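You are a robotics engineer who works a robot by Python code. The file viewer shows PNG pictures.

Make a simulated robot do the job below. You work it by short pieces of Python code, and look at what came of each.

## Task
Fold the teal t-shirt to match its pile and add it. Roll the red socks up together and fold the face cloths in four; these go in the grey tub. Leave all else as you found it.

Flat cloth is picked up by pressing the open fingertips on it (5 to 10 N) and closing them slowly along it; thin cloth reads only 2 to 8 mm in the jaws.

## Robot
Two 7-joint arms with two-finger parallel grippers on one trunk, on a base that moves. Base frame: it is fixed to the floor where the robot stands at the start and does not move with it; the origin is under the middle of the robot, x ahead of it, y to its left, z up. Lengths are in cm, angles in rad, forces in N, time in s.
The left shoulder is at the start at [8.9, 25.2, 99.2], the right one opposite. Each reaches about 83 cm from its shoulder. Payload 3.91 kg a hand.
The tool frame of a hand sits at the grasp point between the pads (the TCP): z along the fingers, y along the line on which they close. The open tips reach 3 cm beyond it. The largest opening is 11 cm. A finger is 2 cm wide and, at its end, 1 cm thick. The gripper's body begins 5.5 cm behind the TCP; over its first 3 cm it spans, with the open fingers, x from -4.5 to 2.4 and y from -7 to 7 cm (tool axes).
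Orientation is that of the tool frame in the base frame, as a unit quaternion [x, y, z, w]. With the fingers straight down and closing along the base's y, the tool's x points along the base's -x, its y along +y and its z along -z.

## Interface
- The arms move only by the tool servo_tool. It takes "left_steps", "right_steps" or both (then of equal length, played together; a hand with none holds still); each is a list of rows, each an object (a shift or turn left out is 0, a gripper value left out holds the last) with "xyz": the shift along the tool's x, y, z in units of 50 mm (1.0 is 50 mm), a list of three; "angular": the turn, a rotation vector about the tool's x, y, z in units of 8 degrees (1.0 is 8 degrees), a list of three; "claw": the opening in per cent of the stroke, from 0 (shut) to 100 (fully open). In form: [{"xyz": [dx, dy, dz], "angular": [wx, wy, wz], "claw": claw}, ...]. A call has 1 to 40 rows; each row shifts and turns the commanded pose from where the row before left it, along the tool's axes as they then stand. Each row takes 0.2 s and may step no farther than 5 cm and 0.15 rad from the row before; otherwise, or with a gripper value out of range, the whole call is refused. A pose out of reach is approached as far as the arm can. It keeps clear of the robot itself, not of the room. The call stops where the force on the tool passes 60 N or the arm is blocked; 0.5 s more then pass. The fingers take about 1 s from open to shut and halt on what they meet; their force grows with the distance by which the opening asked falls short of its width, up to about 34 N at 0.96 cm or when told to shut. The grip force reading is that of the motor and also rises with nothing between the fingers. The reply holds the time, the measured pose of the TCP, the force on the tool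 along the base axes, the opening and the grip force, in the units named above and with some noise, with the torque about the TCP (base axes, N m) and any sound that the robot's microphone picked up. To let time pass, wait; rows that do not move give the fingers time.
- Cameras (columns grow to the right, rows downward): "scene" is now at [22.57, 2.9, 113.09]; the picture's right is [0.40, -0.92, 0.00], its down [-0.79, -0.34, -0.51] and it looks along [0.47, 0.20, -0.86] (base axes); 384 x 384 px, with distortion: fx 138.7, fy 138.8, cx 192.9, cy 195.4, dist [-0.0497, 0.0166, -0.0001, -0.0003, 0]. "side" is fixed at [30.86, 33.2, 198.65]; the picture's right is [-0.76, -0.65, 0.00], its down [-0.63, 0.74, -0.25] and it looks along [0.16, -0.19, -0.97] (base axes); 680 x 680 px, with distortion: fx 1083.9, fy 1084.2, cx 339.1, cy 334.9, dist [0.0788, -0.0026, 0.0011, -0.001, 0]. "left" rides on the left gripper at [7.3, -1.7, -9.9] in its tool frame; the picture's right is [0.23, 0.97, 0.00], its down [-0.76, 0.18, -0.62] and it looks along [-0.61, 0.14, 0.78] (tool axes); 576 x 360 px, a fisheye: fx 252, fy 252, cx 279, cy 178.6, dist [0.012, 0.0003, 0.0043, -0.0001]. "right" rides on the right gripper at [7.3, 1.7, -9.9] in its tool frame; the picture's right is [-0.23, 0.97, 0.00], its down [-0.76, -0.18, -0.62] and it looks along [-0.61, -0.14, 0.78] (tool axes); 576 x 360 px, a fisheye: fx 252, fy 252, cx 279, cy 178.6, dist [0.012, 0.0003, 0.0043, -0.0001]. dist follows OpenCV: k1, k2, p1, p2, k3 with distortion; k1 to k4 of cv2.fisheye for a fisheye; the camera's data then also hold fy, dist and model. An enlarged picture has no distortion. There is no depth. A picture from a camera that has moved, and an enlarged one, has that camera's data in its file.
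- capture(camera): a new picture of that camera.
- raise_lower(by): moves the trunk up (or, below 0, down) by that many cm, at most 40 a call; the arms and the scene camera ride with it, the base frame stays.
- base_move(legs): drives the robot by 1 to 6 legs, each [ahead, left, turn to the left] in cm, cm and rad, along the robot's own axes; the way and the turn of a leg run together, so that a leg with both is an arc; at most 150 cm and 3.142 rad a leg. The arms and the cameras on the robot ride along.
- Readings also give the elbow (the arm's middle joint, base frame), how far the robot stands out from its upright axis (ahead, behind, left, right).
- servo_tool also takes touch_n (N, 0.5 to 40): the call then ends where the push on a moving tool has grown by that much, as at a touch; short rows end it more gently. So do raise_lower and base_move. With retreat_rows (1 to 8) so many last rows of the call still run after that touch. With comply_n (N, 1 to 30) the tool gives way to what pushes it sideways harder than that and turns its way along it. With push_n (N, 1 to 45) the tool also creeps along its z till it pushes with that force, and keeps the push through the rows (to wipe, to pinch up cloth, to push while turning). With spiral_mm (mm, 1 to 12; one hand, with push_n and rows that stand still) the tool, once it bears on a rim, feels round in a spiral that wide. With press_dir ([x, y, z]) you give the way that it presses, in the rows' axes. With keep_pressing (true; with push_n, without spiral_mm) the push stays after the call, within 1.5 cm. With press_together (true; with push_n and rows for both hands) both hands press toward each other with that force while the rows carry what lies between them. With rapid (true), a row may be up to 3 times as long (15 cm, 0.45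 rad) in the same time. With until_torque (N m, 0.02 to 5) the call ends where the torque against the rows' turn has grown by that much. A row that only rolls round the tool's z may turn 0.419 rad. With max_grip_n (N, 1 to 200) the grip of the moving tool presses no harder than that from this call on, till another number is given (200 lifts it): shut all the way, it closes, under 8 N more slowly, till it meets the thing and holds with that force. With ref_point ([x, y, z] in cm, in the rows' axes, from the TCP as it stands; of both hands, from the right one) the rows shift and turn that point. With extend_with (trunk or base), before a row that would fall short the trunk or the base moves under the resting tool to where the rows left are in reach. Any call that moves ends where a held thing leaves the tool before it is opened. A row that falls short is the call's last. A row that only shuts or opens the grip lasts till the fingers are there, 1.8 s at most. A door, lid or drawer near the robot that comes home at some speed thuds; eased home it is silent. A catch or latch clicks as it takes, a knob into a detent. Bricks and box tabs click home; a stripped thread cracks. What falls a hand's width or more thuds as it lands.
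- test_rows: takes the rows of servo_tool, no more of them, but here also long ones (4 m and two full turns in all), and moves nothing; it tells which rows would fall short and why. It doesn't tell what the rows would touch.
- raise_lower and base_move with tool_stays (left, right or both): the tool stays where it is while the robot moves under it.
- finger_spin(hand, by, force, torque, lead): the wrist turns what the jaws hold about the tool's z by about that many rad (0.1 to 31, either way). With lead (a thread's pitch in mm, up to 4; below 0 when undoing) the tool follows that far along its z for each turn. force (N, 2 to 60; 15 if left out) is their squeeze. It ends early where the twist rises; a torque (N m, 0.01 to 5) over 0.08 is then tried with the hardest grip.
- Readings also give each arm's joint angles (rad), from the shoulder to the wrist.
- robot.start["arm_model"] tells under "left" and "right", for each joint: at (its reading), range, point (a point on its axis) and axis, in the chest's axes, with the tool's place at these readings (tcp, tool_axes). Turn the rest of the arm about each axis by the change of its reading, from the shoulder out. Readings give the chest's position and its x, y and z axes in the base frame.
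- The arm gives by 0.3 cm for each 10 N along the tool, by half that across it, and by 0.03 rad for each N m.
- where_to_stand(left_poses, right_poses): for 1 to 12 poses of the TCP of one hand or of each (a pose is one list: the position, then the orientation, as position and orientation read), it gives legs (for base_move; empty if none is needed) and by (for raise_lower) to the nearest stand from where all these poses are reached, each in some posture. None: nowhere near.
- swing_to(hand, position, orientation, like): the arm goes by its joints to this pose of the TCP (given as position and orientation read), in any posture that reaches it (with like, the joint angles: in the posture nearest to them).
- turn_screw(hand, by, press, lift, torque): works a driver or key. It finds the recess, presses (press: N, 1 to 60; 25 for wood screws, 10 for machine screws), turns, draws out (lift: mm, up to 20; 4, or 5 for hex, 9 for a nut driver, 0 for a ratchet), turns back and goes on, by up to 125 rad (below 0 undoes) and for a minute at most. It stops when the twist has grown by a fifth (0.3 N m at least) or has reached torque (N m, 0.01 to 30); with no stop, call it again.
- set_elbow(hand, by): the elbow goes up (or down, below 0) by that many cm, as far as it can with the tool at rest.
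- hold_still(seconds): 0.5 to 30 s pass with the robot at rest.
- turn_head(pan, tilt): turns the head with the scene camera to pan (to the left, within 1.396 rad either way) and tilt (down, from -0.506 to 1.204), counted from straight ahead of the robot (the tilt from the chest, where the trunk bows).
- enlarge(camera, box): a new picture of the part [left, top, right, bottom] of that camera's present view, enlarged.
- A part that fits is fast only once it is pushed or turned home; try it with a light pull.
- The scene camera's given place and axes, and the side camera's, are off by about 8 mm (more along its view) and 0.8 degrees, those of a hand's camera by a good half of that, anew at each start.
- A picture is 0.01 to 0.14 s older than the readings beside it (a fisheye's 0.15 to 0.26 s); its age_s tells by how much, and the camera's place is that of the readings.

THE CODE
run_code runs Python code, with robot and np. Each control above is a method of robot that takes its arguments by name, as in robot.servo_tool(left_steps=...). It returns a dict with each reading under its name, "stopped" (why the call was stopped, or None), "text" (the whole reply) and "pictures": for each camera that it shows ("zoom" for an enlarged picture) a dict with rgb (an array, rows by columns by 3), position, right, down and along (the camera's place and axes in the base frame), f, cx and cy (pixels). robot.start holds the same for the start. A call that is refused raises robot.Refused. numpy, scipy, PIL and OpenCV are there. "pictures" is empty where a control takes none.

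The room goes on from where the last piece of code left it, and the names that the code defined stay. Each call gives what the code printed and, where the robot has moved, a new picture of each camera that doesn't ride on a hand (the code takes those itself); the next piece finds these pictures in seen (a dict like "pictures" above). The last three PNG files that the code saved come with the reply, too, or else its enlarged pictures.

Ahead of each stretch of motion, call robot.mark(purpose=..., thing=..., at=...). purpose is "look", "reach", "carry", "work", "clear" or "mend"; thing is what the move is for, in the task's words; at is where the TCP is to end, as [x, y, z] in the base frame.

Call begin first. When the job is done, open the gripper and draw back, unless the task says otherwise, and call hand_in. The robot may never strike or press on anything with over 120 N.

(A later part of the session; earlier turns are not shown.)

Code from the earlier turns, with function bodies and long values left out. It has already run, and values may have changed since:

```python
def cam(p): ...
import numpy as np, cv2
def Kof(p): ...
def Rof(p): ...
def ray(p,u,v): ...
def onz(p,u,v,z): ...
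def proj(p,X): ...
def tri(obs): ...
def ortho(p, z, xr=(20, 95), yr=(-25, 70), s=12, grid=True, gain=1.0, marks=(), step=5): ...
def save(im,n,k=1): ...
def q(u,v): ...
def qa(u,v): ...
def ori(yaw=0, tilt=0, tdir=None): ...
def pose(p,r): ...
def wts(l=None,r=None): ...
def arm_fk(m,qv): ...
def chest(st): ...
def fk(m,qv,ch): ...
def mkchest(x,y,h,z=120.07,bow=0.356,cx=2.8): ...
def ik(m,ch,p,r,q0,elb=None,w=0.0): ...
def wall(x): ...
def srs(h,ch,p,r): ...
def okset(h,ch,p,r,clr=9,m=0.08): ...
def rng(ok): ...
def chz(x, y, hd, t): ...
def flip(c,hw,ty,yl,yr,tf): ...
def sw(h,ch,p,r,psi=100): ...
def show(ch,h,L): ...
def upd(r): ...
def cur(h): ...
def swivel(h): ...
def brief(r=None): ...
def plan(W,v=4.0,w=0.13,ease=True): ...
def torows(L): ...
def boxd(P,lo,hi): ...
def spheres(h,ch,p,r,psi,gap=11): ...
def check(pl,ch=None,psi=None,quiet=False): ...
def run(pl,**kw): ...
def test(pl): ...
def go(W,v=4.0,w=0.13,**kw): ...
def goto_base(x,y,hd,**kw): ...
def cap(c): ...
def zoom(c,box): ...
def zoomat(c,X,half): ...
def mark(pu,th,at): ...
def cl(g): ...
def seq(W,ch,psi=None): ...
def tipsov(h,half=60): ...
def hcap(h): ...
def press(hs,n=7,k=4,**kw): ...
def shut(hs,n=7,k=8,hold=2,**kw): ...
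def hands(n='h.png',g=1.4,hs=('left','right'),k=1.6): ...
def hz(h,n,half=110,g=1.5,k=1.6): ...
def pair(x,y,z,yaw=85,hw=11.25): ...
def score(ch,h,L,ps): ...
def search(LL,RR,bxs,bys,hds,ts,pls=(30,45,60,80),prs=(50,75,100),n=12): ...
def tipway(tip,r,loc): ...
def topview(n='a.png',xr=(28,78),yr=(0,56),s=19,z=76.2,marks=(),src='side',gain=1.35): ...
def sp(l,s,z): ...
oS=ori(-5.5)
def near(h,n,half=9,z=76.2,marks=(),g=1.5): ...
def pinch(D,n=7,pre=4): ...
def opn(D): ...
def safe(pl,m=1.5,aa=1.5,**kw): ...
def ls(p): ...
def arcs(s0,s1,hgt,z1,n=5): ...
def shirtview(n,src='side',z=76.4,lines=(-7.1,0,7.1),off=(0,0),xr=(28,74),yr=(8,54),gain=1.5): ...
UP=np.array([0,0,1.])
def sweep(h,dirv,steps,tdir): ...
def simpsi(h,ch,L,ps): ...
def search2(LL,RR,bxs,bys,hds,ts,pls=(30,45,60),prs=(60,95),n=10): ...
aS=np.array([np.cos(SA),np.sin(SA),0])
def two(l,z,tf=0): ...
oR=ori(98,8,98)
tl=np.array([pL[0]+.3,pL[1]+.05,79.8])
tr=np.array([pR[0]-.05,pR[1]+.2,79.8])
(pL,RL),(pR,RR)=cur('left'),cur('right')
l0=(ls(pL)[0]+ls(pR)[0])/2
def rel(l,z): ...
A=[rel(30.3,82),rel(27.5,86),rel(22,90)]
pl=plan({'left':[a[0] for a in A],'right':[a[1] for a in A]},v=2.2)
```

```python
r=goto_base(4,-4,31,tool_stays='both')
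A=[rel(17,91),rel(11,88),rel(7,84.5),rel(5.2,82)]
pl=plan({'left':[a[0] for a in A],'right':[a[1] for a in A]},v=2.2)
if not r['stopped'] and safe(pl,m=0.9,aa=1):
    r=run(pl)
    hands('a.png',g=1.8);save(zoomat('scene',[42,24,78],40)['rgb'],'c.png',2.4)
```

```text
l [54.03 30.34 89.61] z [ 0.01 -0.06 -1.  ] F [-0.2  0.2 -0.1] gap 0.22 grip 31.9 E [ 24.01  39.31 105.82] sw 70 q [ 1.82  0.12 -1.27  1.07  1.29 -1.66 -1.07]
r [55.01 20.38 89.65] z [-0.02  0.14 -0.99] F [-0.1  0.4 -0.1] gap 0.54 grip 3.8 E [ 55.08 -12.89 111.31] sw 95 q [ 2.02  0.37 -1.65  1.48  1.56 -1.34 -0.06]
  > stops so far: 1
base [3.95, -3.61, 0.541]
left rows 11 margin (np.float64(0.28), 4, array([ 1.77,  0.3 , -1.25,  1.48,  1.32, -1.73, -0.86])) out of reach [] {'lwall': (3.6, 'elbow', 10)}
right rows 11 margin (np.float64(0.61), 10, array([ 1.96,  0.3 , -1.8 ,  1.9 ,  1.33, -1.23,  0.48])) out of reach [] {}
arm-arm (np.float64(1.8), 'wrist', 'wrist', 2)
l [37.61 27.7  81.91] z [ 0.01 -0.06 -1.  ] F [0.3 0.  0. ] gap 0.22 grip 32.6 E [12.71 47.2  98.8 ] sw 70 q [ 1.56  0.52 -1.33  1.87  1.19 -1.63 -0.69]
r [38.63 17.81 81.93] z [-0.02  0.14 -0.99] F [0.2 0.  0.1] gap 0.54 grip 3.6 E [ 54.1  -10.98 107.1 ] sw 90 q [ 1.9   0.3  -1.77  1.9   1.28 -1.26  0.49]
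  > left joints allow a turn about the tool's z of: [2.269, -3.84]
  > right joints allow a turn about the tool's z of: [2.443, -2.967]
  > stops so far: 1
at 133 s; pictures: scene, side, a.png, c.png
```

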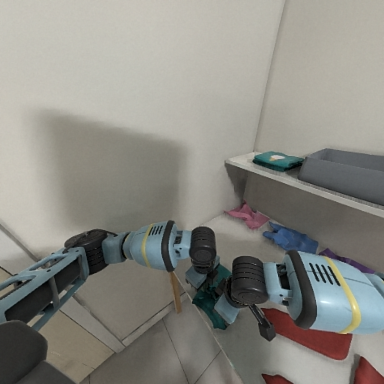

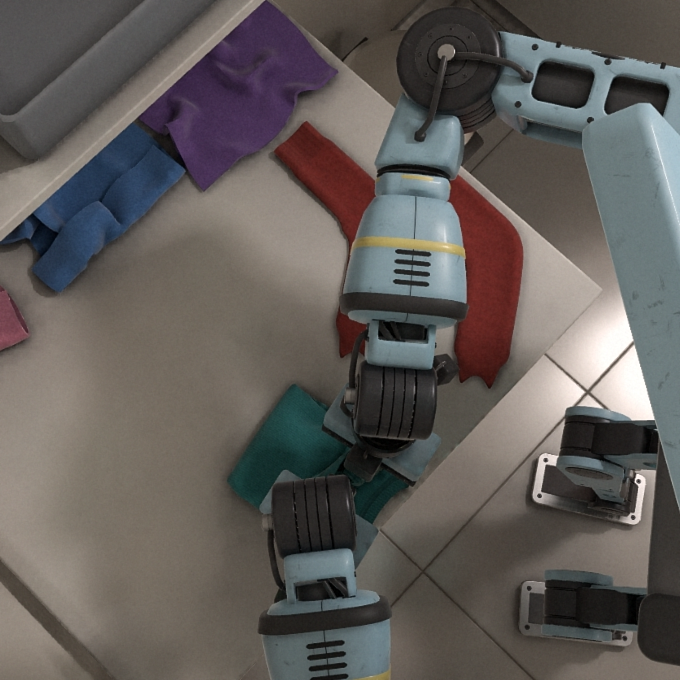

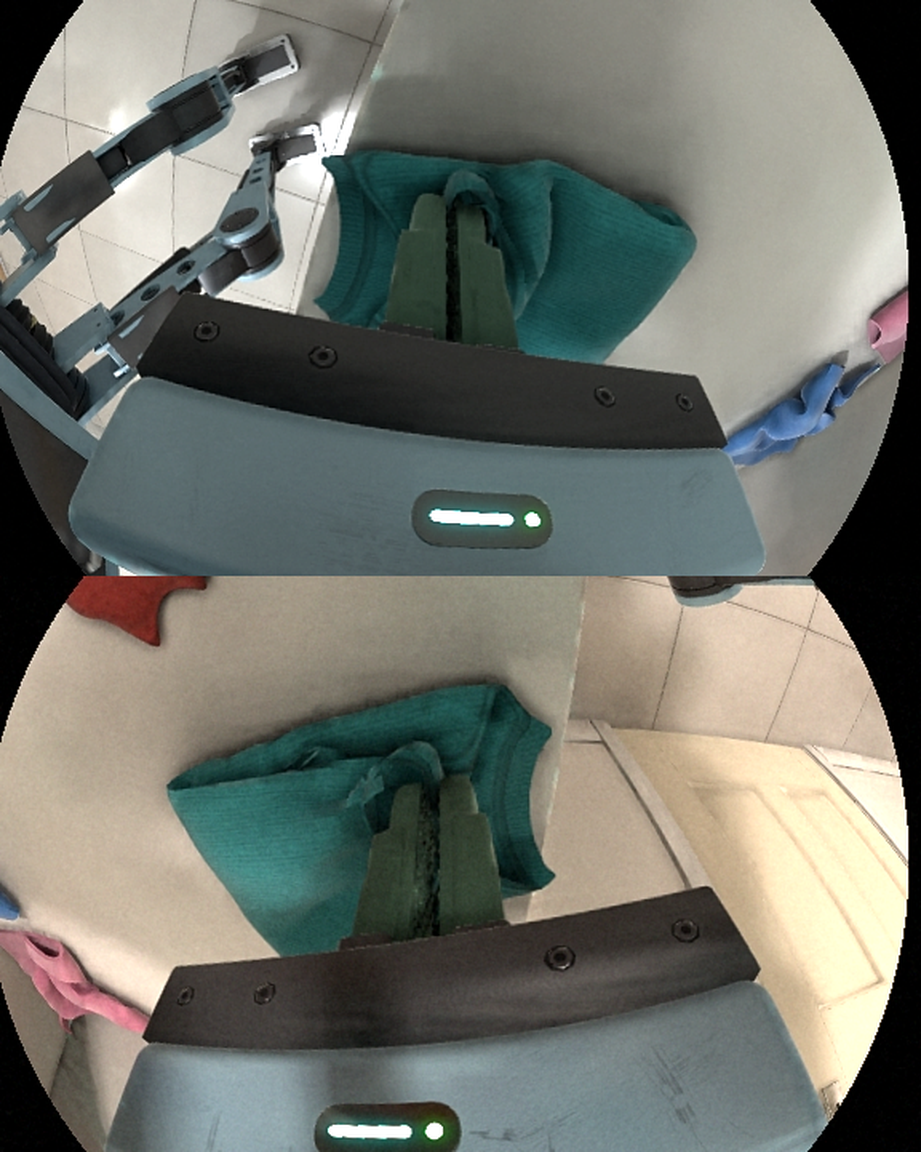

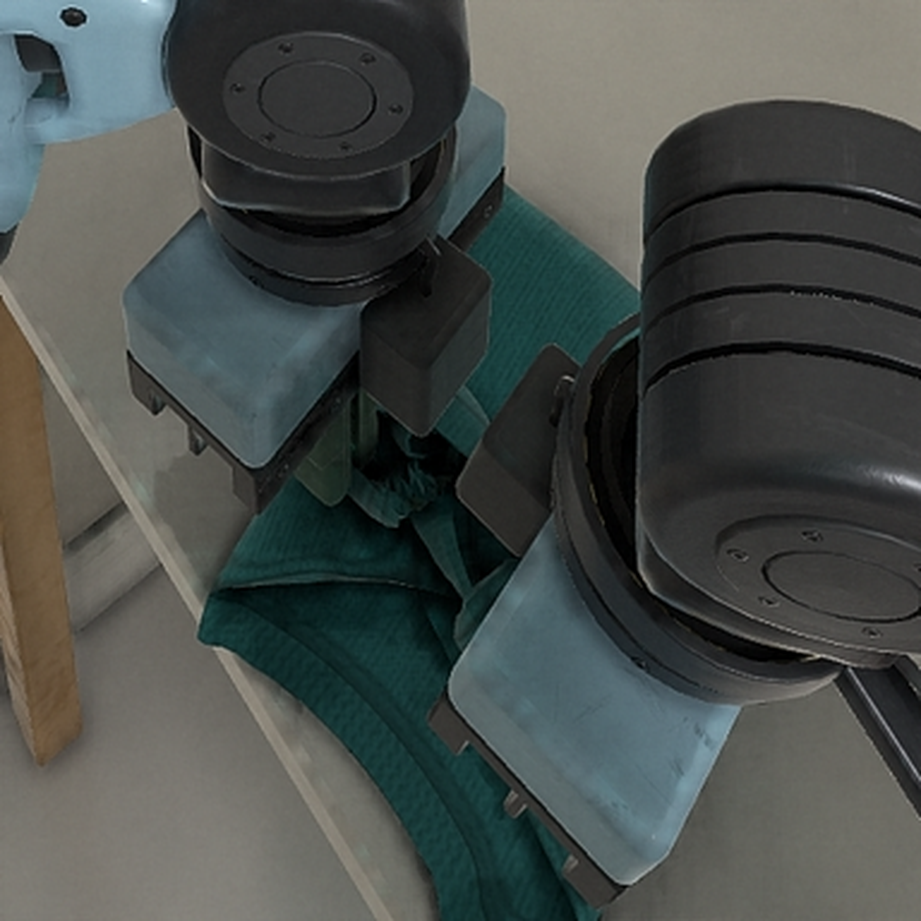

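```python
mark('clear','teal t-shirt',cur('left')[0])
r=opn({'left':5.5,'right':5.5});brief(r)
hz('left','a.png',150,g=2);hz('right','b.png',150,g=2)
topview('c.png',xr=(28,60),yr=(8,40),s=30,z=77.2,gain=1.7)
```

```text
l [37.62 27.69 81.95] z [ 0.01 -0.06 -1.  ] F [0.2 0.2 0.2] gap 5.51 grip 0.1 E [12.69 47.2  98.9 ] sw 70 q [ 1.56  0.52 -1.33  1.87  1.19 -1.63 -0.69]
r [38.64 17.85 82.02] z [-0.02  0.14 -0.99] F [-0.2  0.   0.1] gap 5.51 grip 0.1 E [ 54.1  -10.98 107.1 ] sw 90 q [ 1.9   0.3  -1.77  1.9   1.28 -1.26  0.49]
  > left joints allow a turn about the tool's z of: [2.269, -3.84]
  > right joints allow a turn about the tool's z of: [2.443, -2.967]
  > stops so far: 1
at 134 s; pictures: scene, side, a.png, b.png, c.png
```

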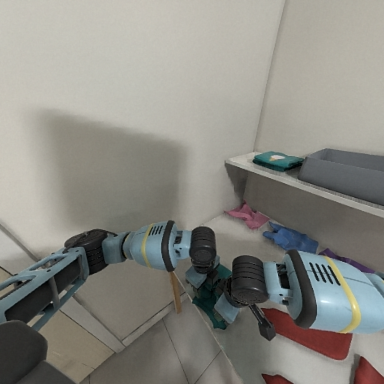

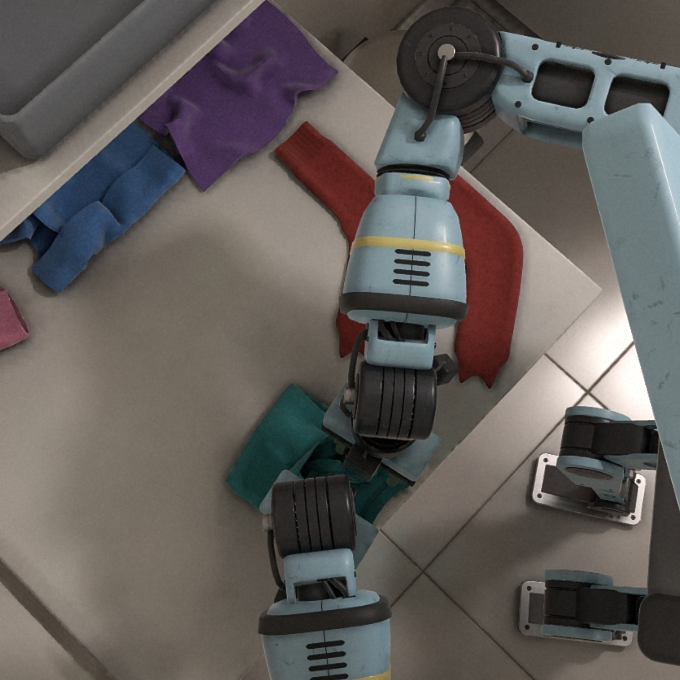

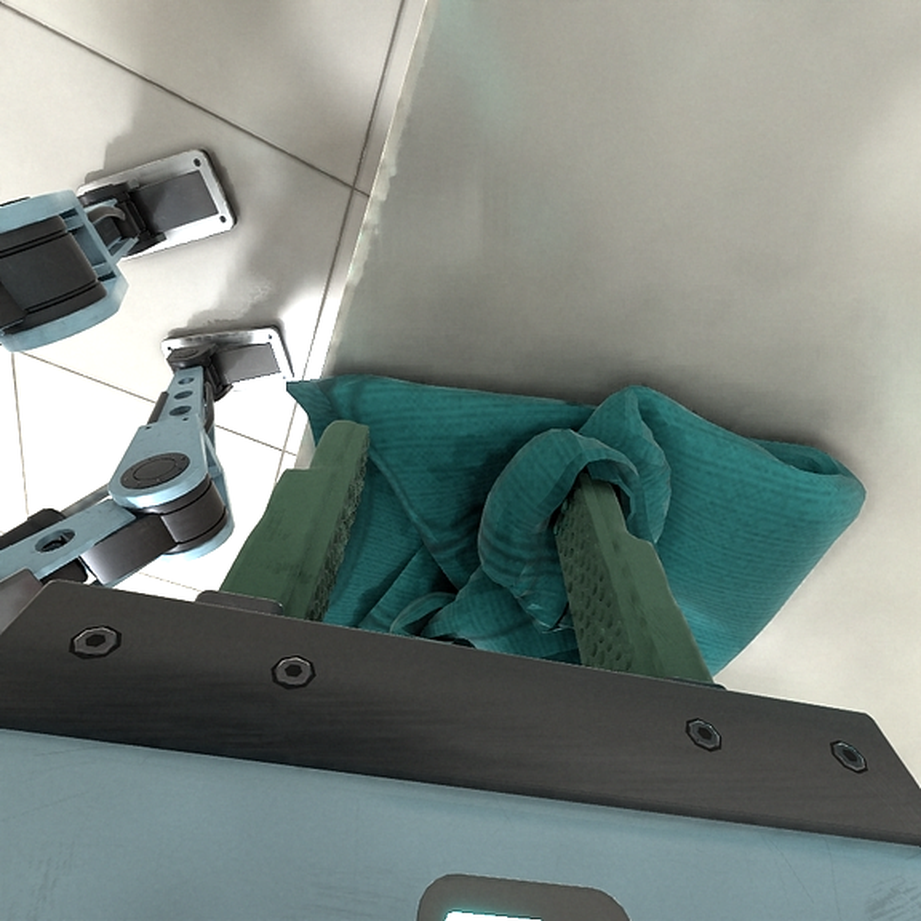

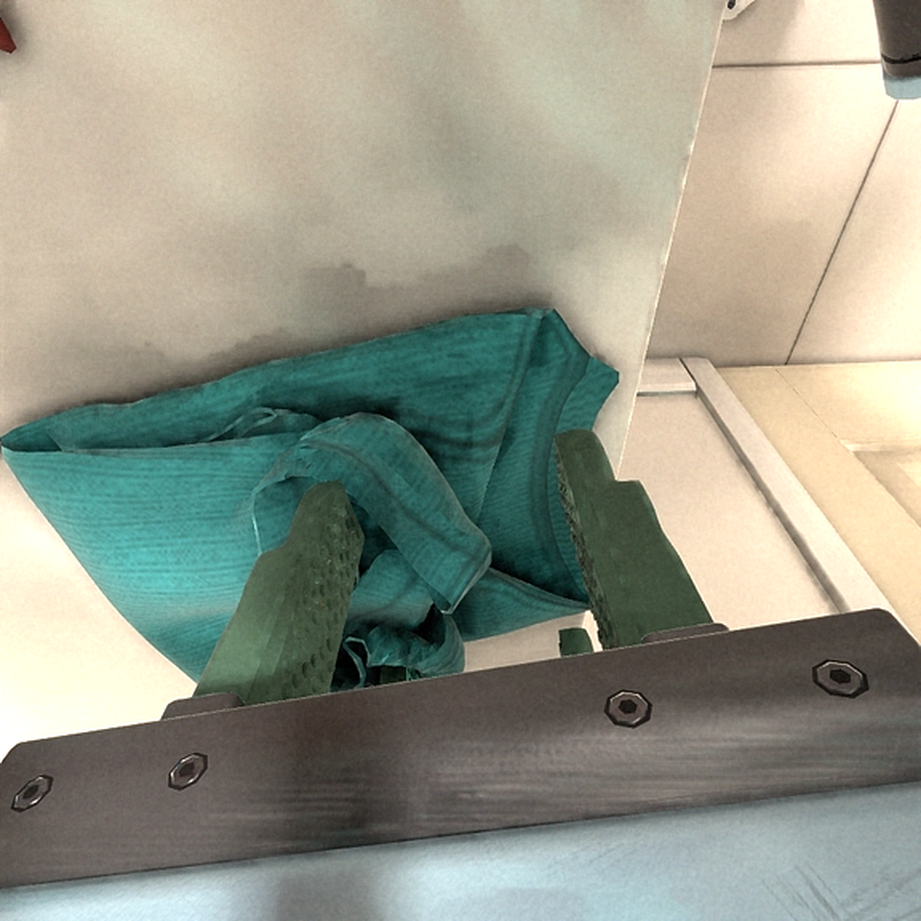

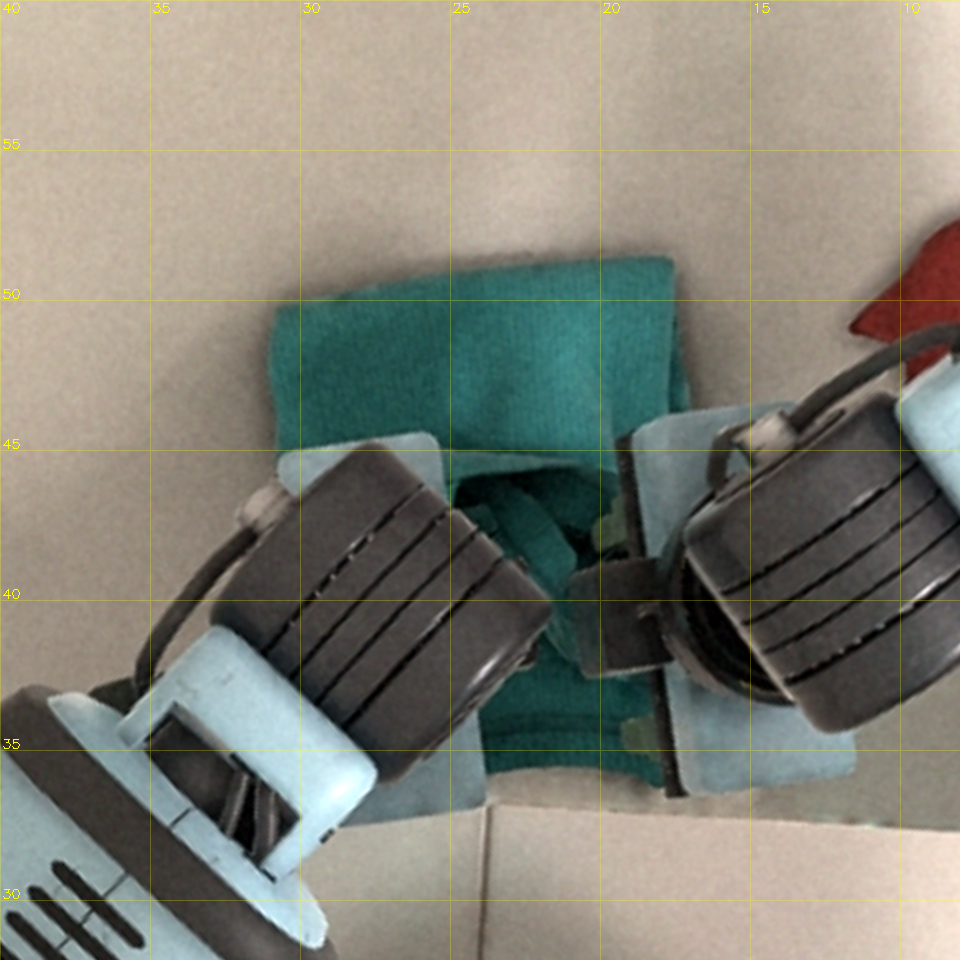

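```python
pl=plan({h:sweep(h,-aS,[(2.5,-.3,0),(5.5,-.3,0),(7,1.5,0),(7.5,6,0)],188) for h in('left','right')},v=[1.0,1.0,1.2,2.5])
if safe(pl,m=0.9,aa=1):
    mark('work','teal t-shirt',pl['left'][-1][0]);r=run(pl)
    hz('left','a.png',170,g=2);hz('right','b.png',170,g=2)
    topview('c.png',xr=(28,60),yr=(8,40),s=30,z=77.2,gain=1.7)
```

```text
left rows 11 margin (np.float64(0.24), 11, array([ 1.57,  0.64, -1.23,  2.2 ,  1.3 , -1.77, -0.51])) out of reach [] {'lwall': (1.1, 'elbow', 11)}
right rows 11 margin (np.float64(0.43), 11, array([ 1.97,  0.2 , -1.68,  2.09,  1.34, -1.4 ,  0.73])) out of reach [] {}
arm-arm (np.float64(1.6), 'wrist', 'wrist', 0)
l [30.16 26.76 87.9 ] z [ 0.01 -0.06 -1.  ] F [ 0.3  0.  -0.4] gap 5.51 grip 0.2 E [  9.19  49.91 100.71] sw 70 q [ 1.58  0.65 -1.25  2.2   1.31 -1.75 -0.51]
r [31.28 16.83 88.01] z [-0.02  0.14 -0.99] F [-0.3  0.   0.1] gap 5.51 grip 0.0 E [ 53.1   -7.79 109.81] sw 90 q [ 1.98  0.2  -1.7   2.09  1.35 -1.38  0.74]
  > left joints allow a turn about the tool's z of: [2.443, -3.491]
  > right joints allow a turn about the tool's z of: [2.443, -2.967]
  > stops so far: 1
at 136 s; pictures: scene, side, a.png, b.png, c.png
```

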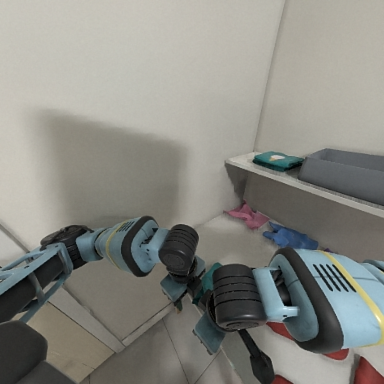

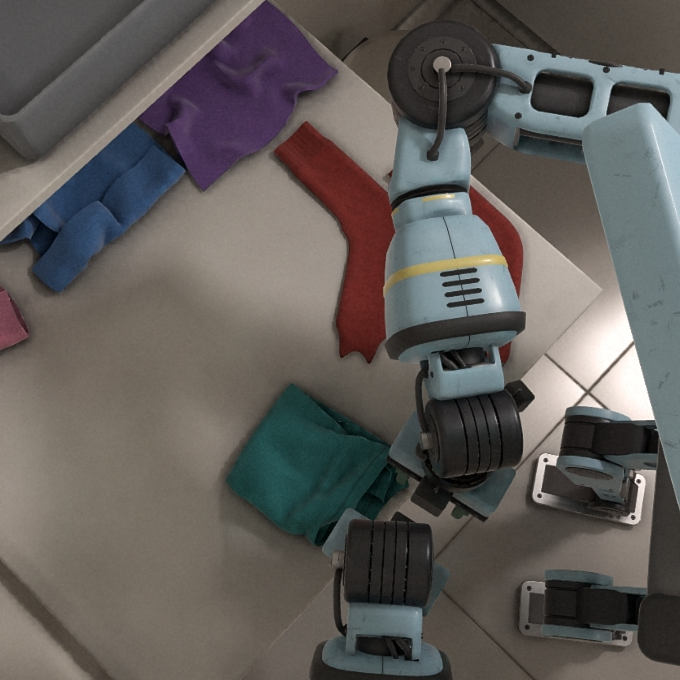

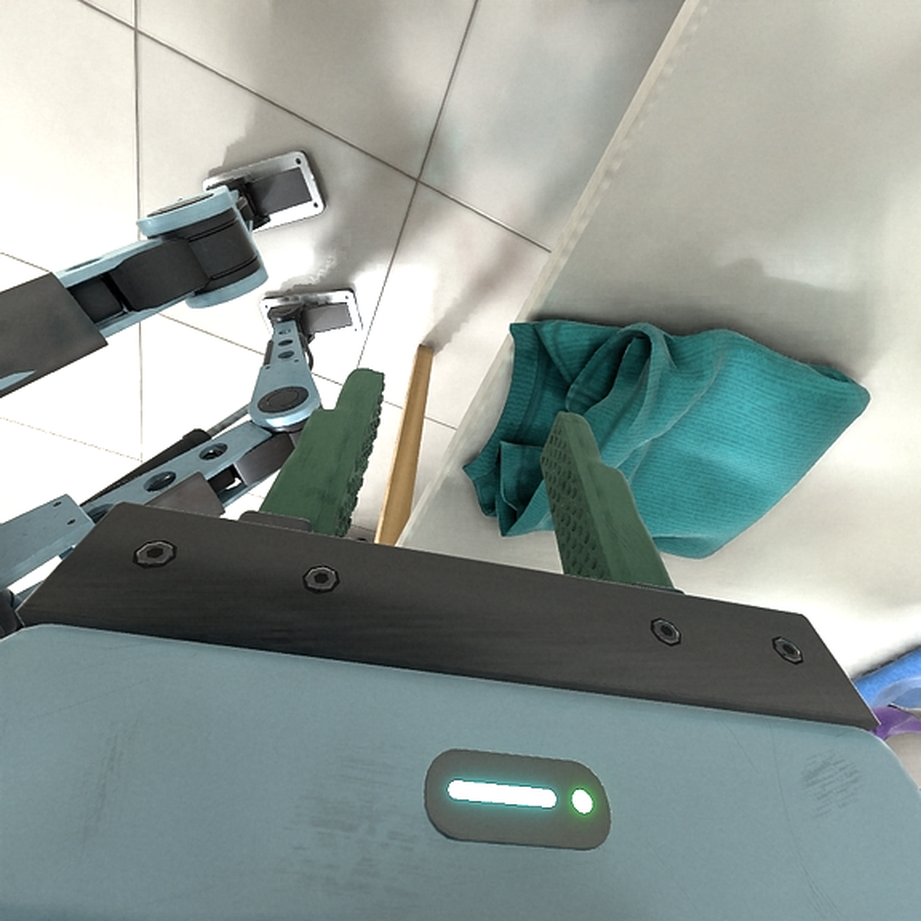

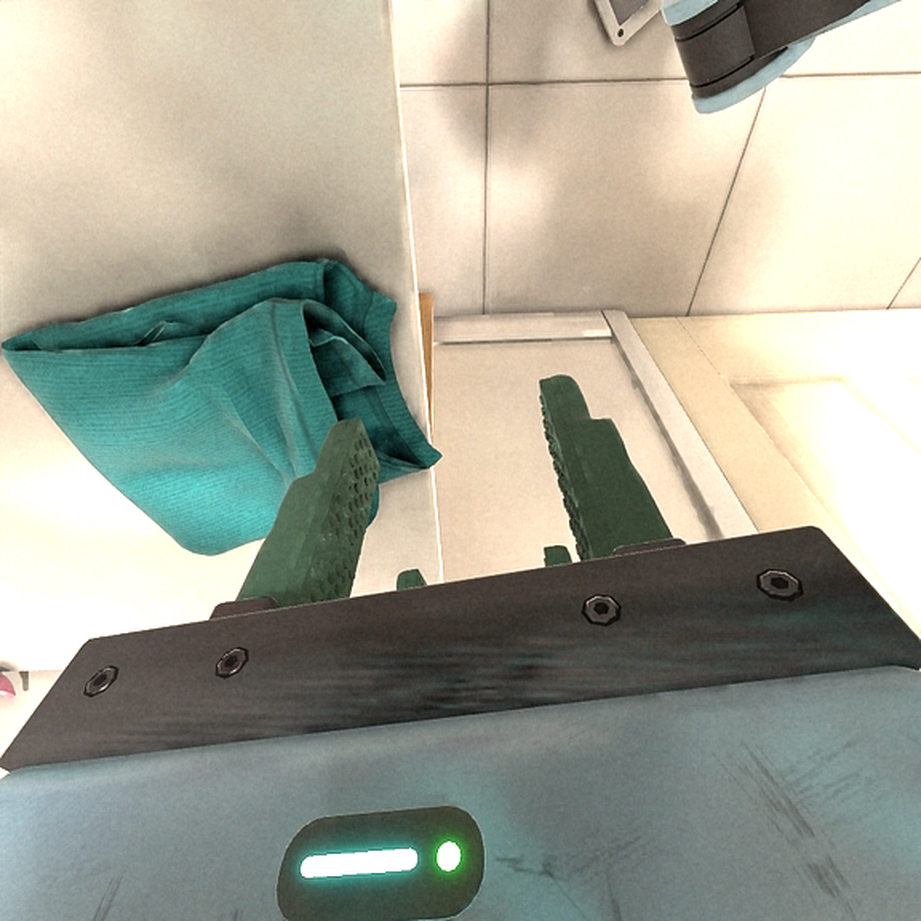

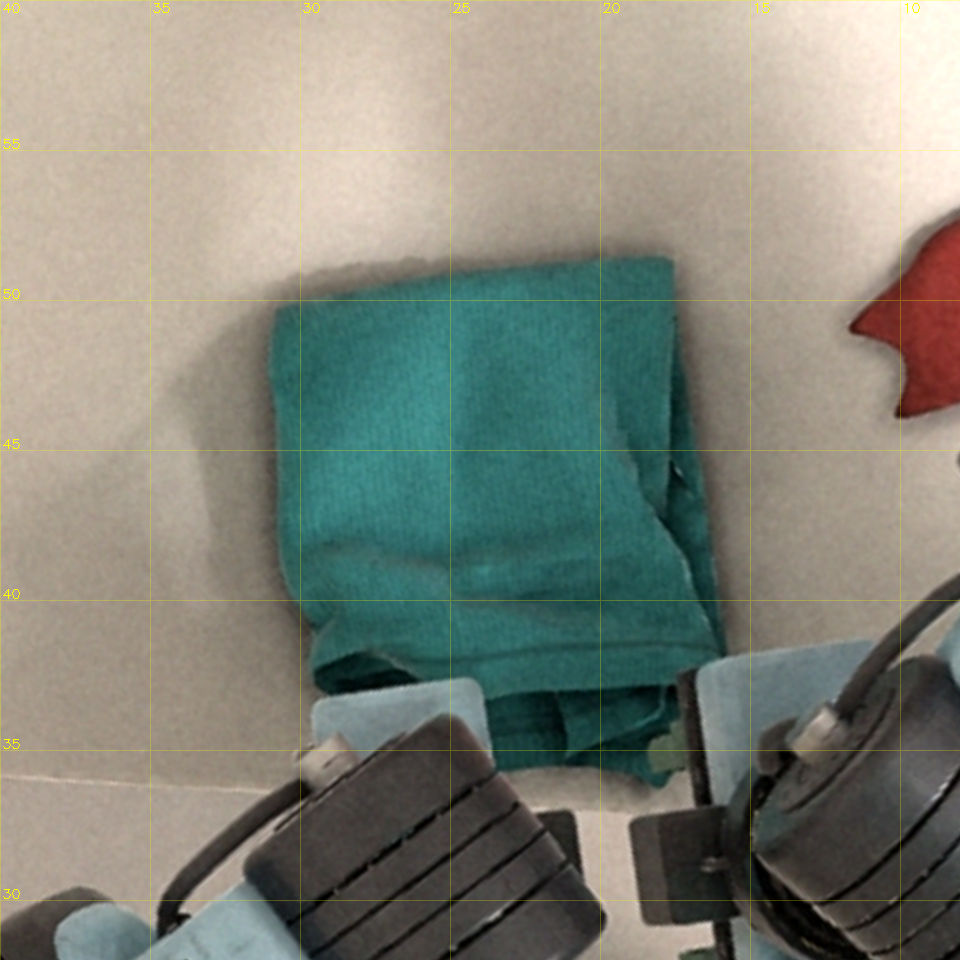

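```python
oP=ori(97,6,187)
FC=np.array([51.0,24.2,0]);aP=np.array([np.cos(np.radians(7)),np.sin(np.radians(7)),0])
tip=FC-aP*2.1+UP*81.5
pl=plan({'left':[((36,33,89),ori(-50),cl(4)),((45,43,87),oS,cl(3.4))],'right':[((38,17,89),ori(98,4,120),cl(5)),(tipway(tip,oP,[0,0,3]),oP,cl(5))]},v=3.5)
if safe(pl,m=0.9,aa=1):
    mark('reach','teal t-shirt',pl['right'][-1][0]);r=run(pl)
    near('right','a.png',z=77.2,half=10,g=1.8);hz('right','b.png',150,g=2)
```

```text
left rows 12 margin (np.float64(0.2), 5, array([ 1.63,  0.62, -1.19,  1.94,  1.29, -1.8 , -0.2 ])) out of reach [] {'lwall': (1.0, 'elbow', 3)}
right rows 12 margin (np.float64(0.43), 0, array([ 1.97,  0.2 , -1.68,  2.08,  1.34, -1.4 ,  0.73])) out of reach [] {}
arm-arm (np.float64(1.7), 'wrist', 'wrist', 0)
l [45.05 42.97 86.99] z [-0.   -0.01 -1.  ] F [ 0.  -0.2  0.1] gap 3.35 grip 0.0 E [ 14.79  47.42 102.2 ] sw 65 q [ 1.67  0.48 -1.14  1.37  1.19 -1.73  0.14]
r [49.17 23.97 84.38] z [-0.11 -0.01 -0.99] F [-0.1  0.2 -0.2] gap 4.91 grip 0.0 E [ 52.12  -6.29 107.8 ] sw 90 q [ 1.92  0.15 -1.66  1.29  1.58 -1.43 -0.01]
  > left joints allow a turn about the tool's z of: [3.142, -2.967]
  > right joints allow a turn about the tool's z of: [2.967, -2.967]
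  > stops so far: 1
at 139 s; pictures: scene, side, a.png, b.png
```

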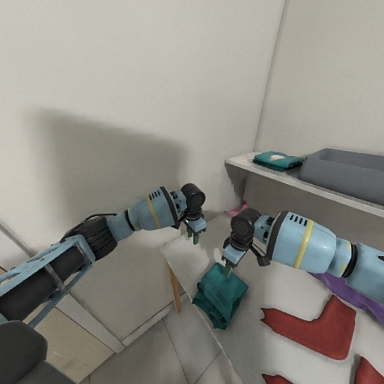

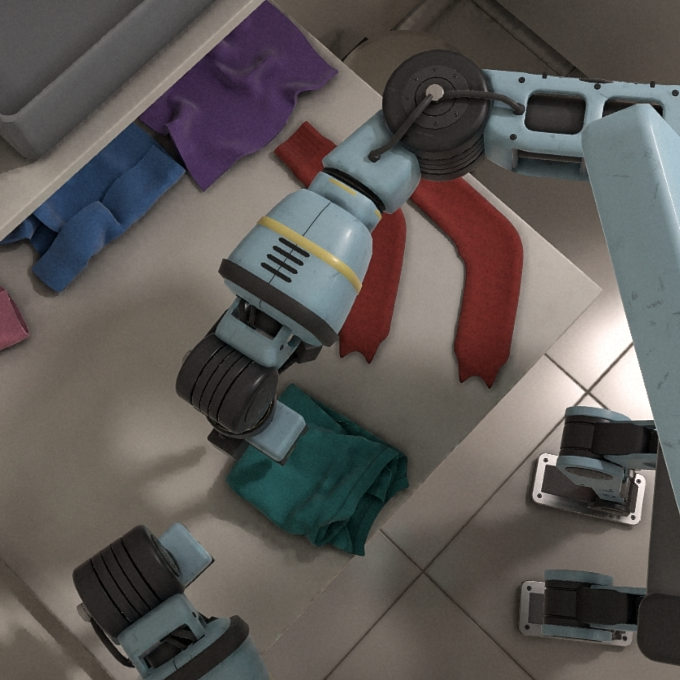

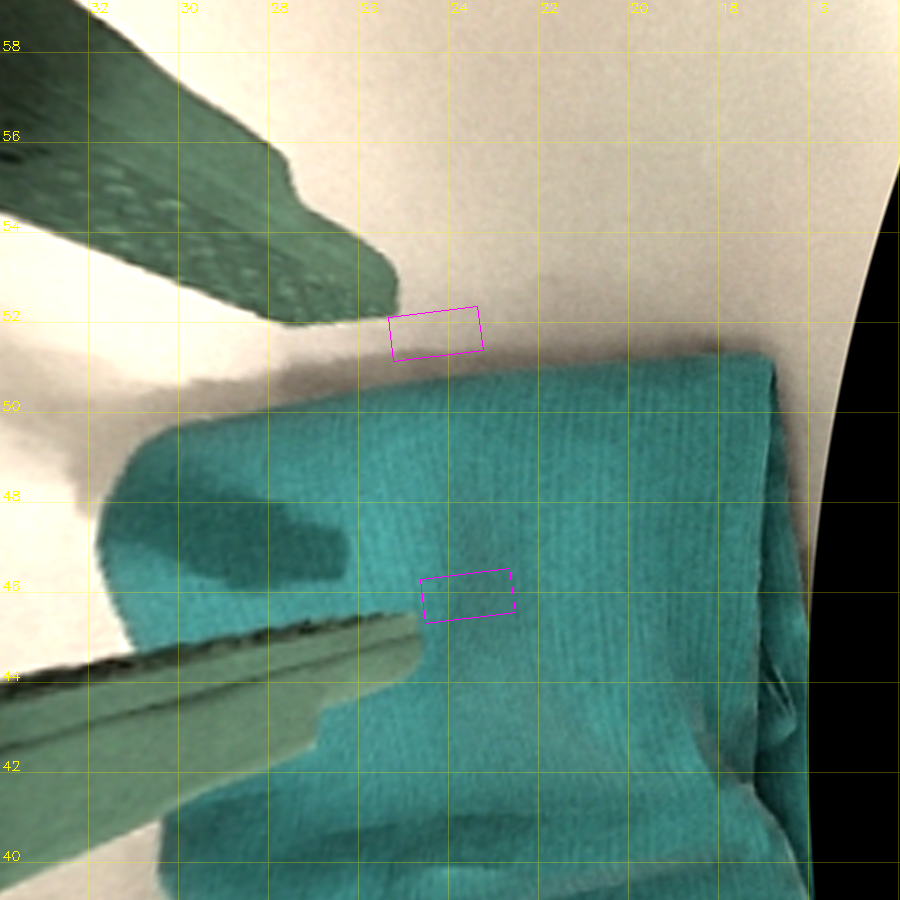

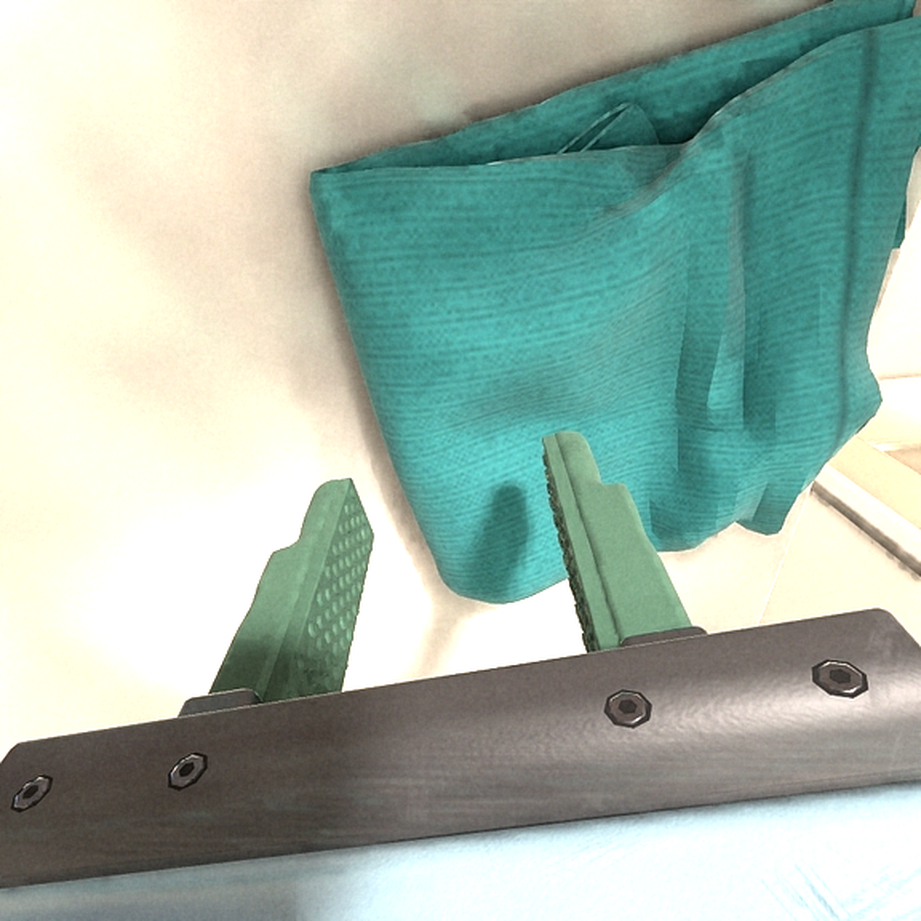

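```python
p,R_=cur('right');t=np.array([p[0]+.15,p[1]-.5,79.8])
mark('reach','teal t-shirt',t)
r=go({'right':[(t,)]},v=1.6)
mark('work','teal t-shirt',t-2*aP)
r=pinch({'right':1},n=8,pre=5)
hz('right','a.png',120,g=1.7);save(zoomat('scene',[45,24,78],25)['rgb'],'c.png',2.4)
```

```text
l [45.01 42.97 86.96] z [-0. -0. -1.] F [0.2 0.  0.1] gap 3.35 grip 0.0 E [ 14.68  47.42 102.2 ] sw 65 q [ 1.67  0.48 -1.14  1.37  1.19 -1.73  0.14]
r [49.31 23.49 79.81] z [-0.11 -0.01 -0.99] F [0.  0.2 0.6] gap 4.91 grip 0.1 E [ 51.71  -6.29 105.7 ] sw 90 q [ 1.86  0.14 -1.71  1.25  1.55 -1.36 -0.03]
  > right joints allow a turn about the tool's z of: [2.967, -2.967]
  > stops so far: 1
l [44.97 42.98 87.02] z [-0. -0. -1.] F [0.1 0.1 0. ] gap 3.35 grip 0.1 E [ 14.69  47.48 102.2 ] sw 65 q [ 1.67  0.48 -1.14  1.37  1.19 -1.73  0.14]
r [47.18 23.24 79.52] z [-0.11 -0.01 -0.99] F [2.  0.1 8.4] gap 0.81 grip 30.6 E [ 51.8   -6.49 105.31] sw 90 q [ 1.85  0.15 -1.71  1.32  1.52 -1.35  0.04]
  > right joints allow a turn about the tool's z of: [2.967, -2.967]
  > stops so far: 1
at 144 s; pictures: scene, side, a.png, c.png
```

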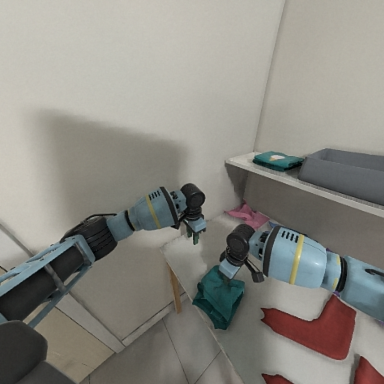

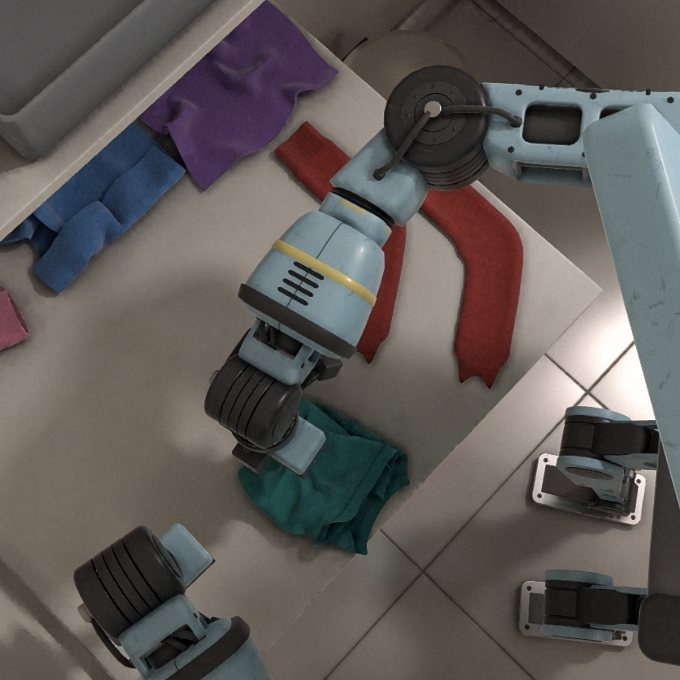

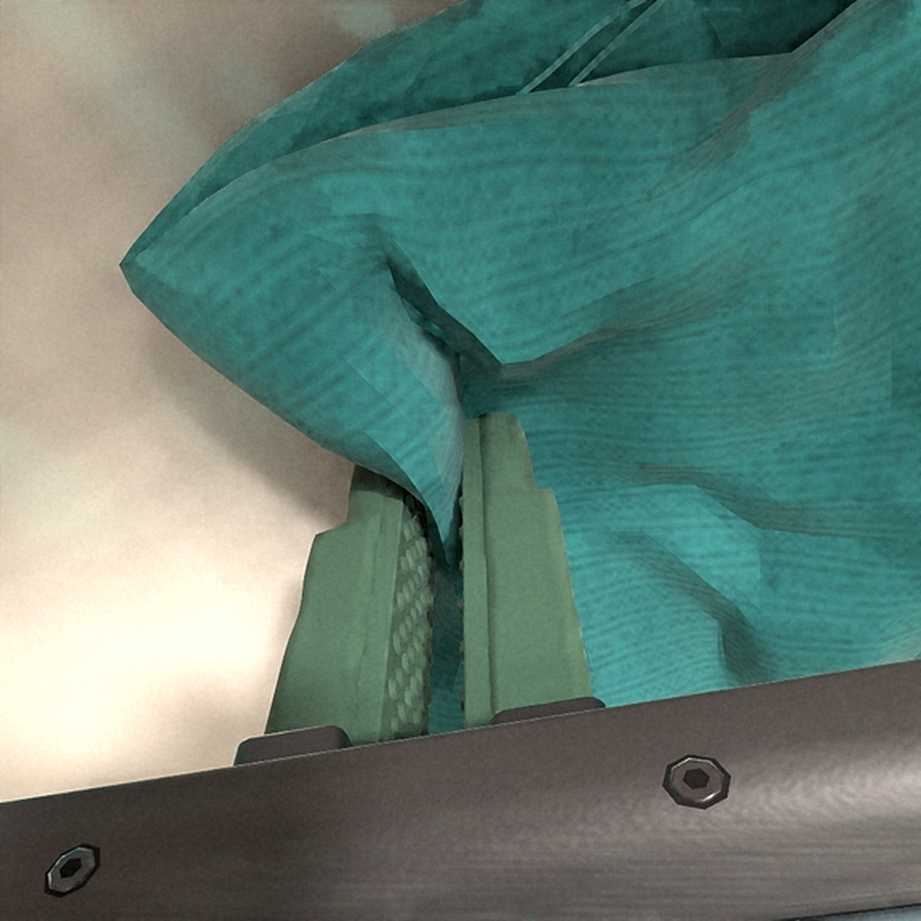

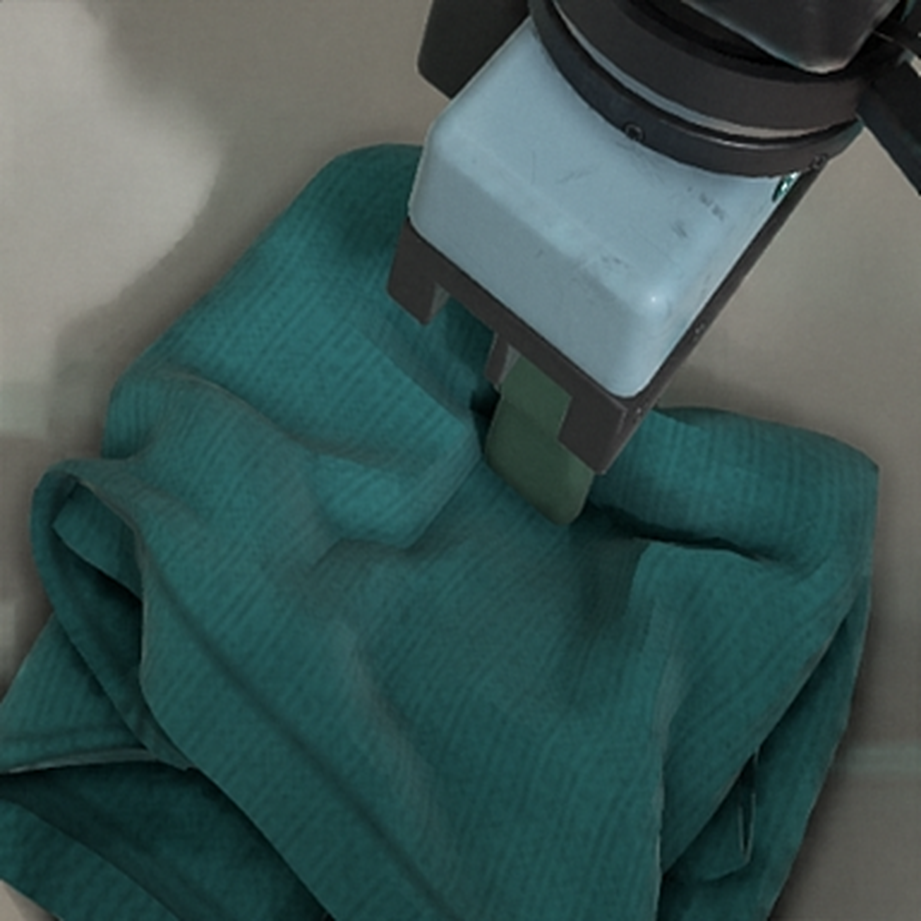

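```python
pl=plan({'right':[((46.5,23.2,84),ori(97,2,187)),((44,22.8,92),ori(97,8,7)),((44,22,100),ori(95,18,5))]},v=2.2)
if safe(pl,m=0.9,aa=1):
    mark('carry','teal t-shirt',[80,33.6,119]);r=run(pl)
    hz('right','a.png',170,g=1.7);save(zoomat('scene',[45,22,90],32)['rgb'],'c.png',2.4)
    save(np.clip(cap('left')['rgb']*1.8,0,255).astype(np.uint8),'b.png',2)
```

```text
right rows 11 margin (np.float64(0.22), 11, array([ 2.14,  0.14, -1.49,  1.72,  1.38, -1.79,  0.44])) out of reach [] {}
arm-arm (np.float64(6.9), 'body', 'wrist', 0)
l [45.01 42.99 86.99] z [-0. -0. -1.] F [ 0.1 -0.1  0. ] gap 3.35 grip 0.0 E [ 14.7  47.4 102.2] sw 65 q [ 1.67  0.48 -1.14  1.37  1.19 -1.73  0.14]
r [43.86 21.93 99.69] z [ 0.31  0.03 -0.95] F [-0.3  0.  -0.6] gap 0.76 grip 28.9 E [ 51.69  -6.19 119.1 ] sw 100 q [ 2.25  0.14 -1.63  1.73  1.48 -1.66  0.47]
  > right joints allow a turn about the tool's z of: [2.618, -3.316]
  > stops so far: 1
at 148 s; pictures: scene, side, a.png, c.png, b.png
```

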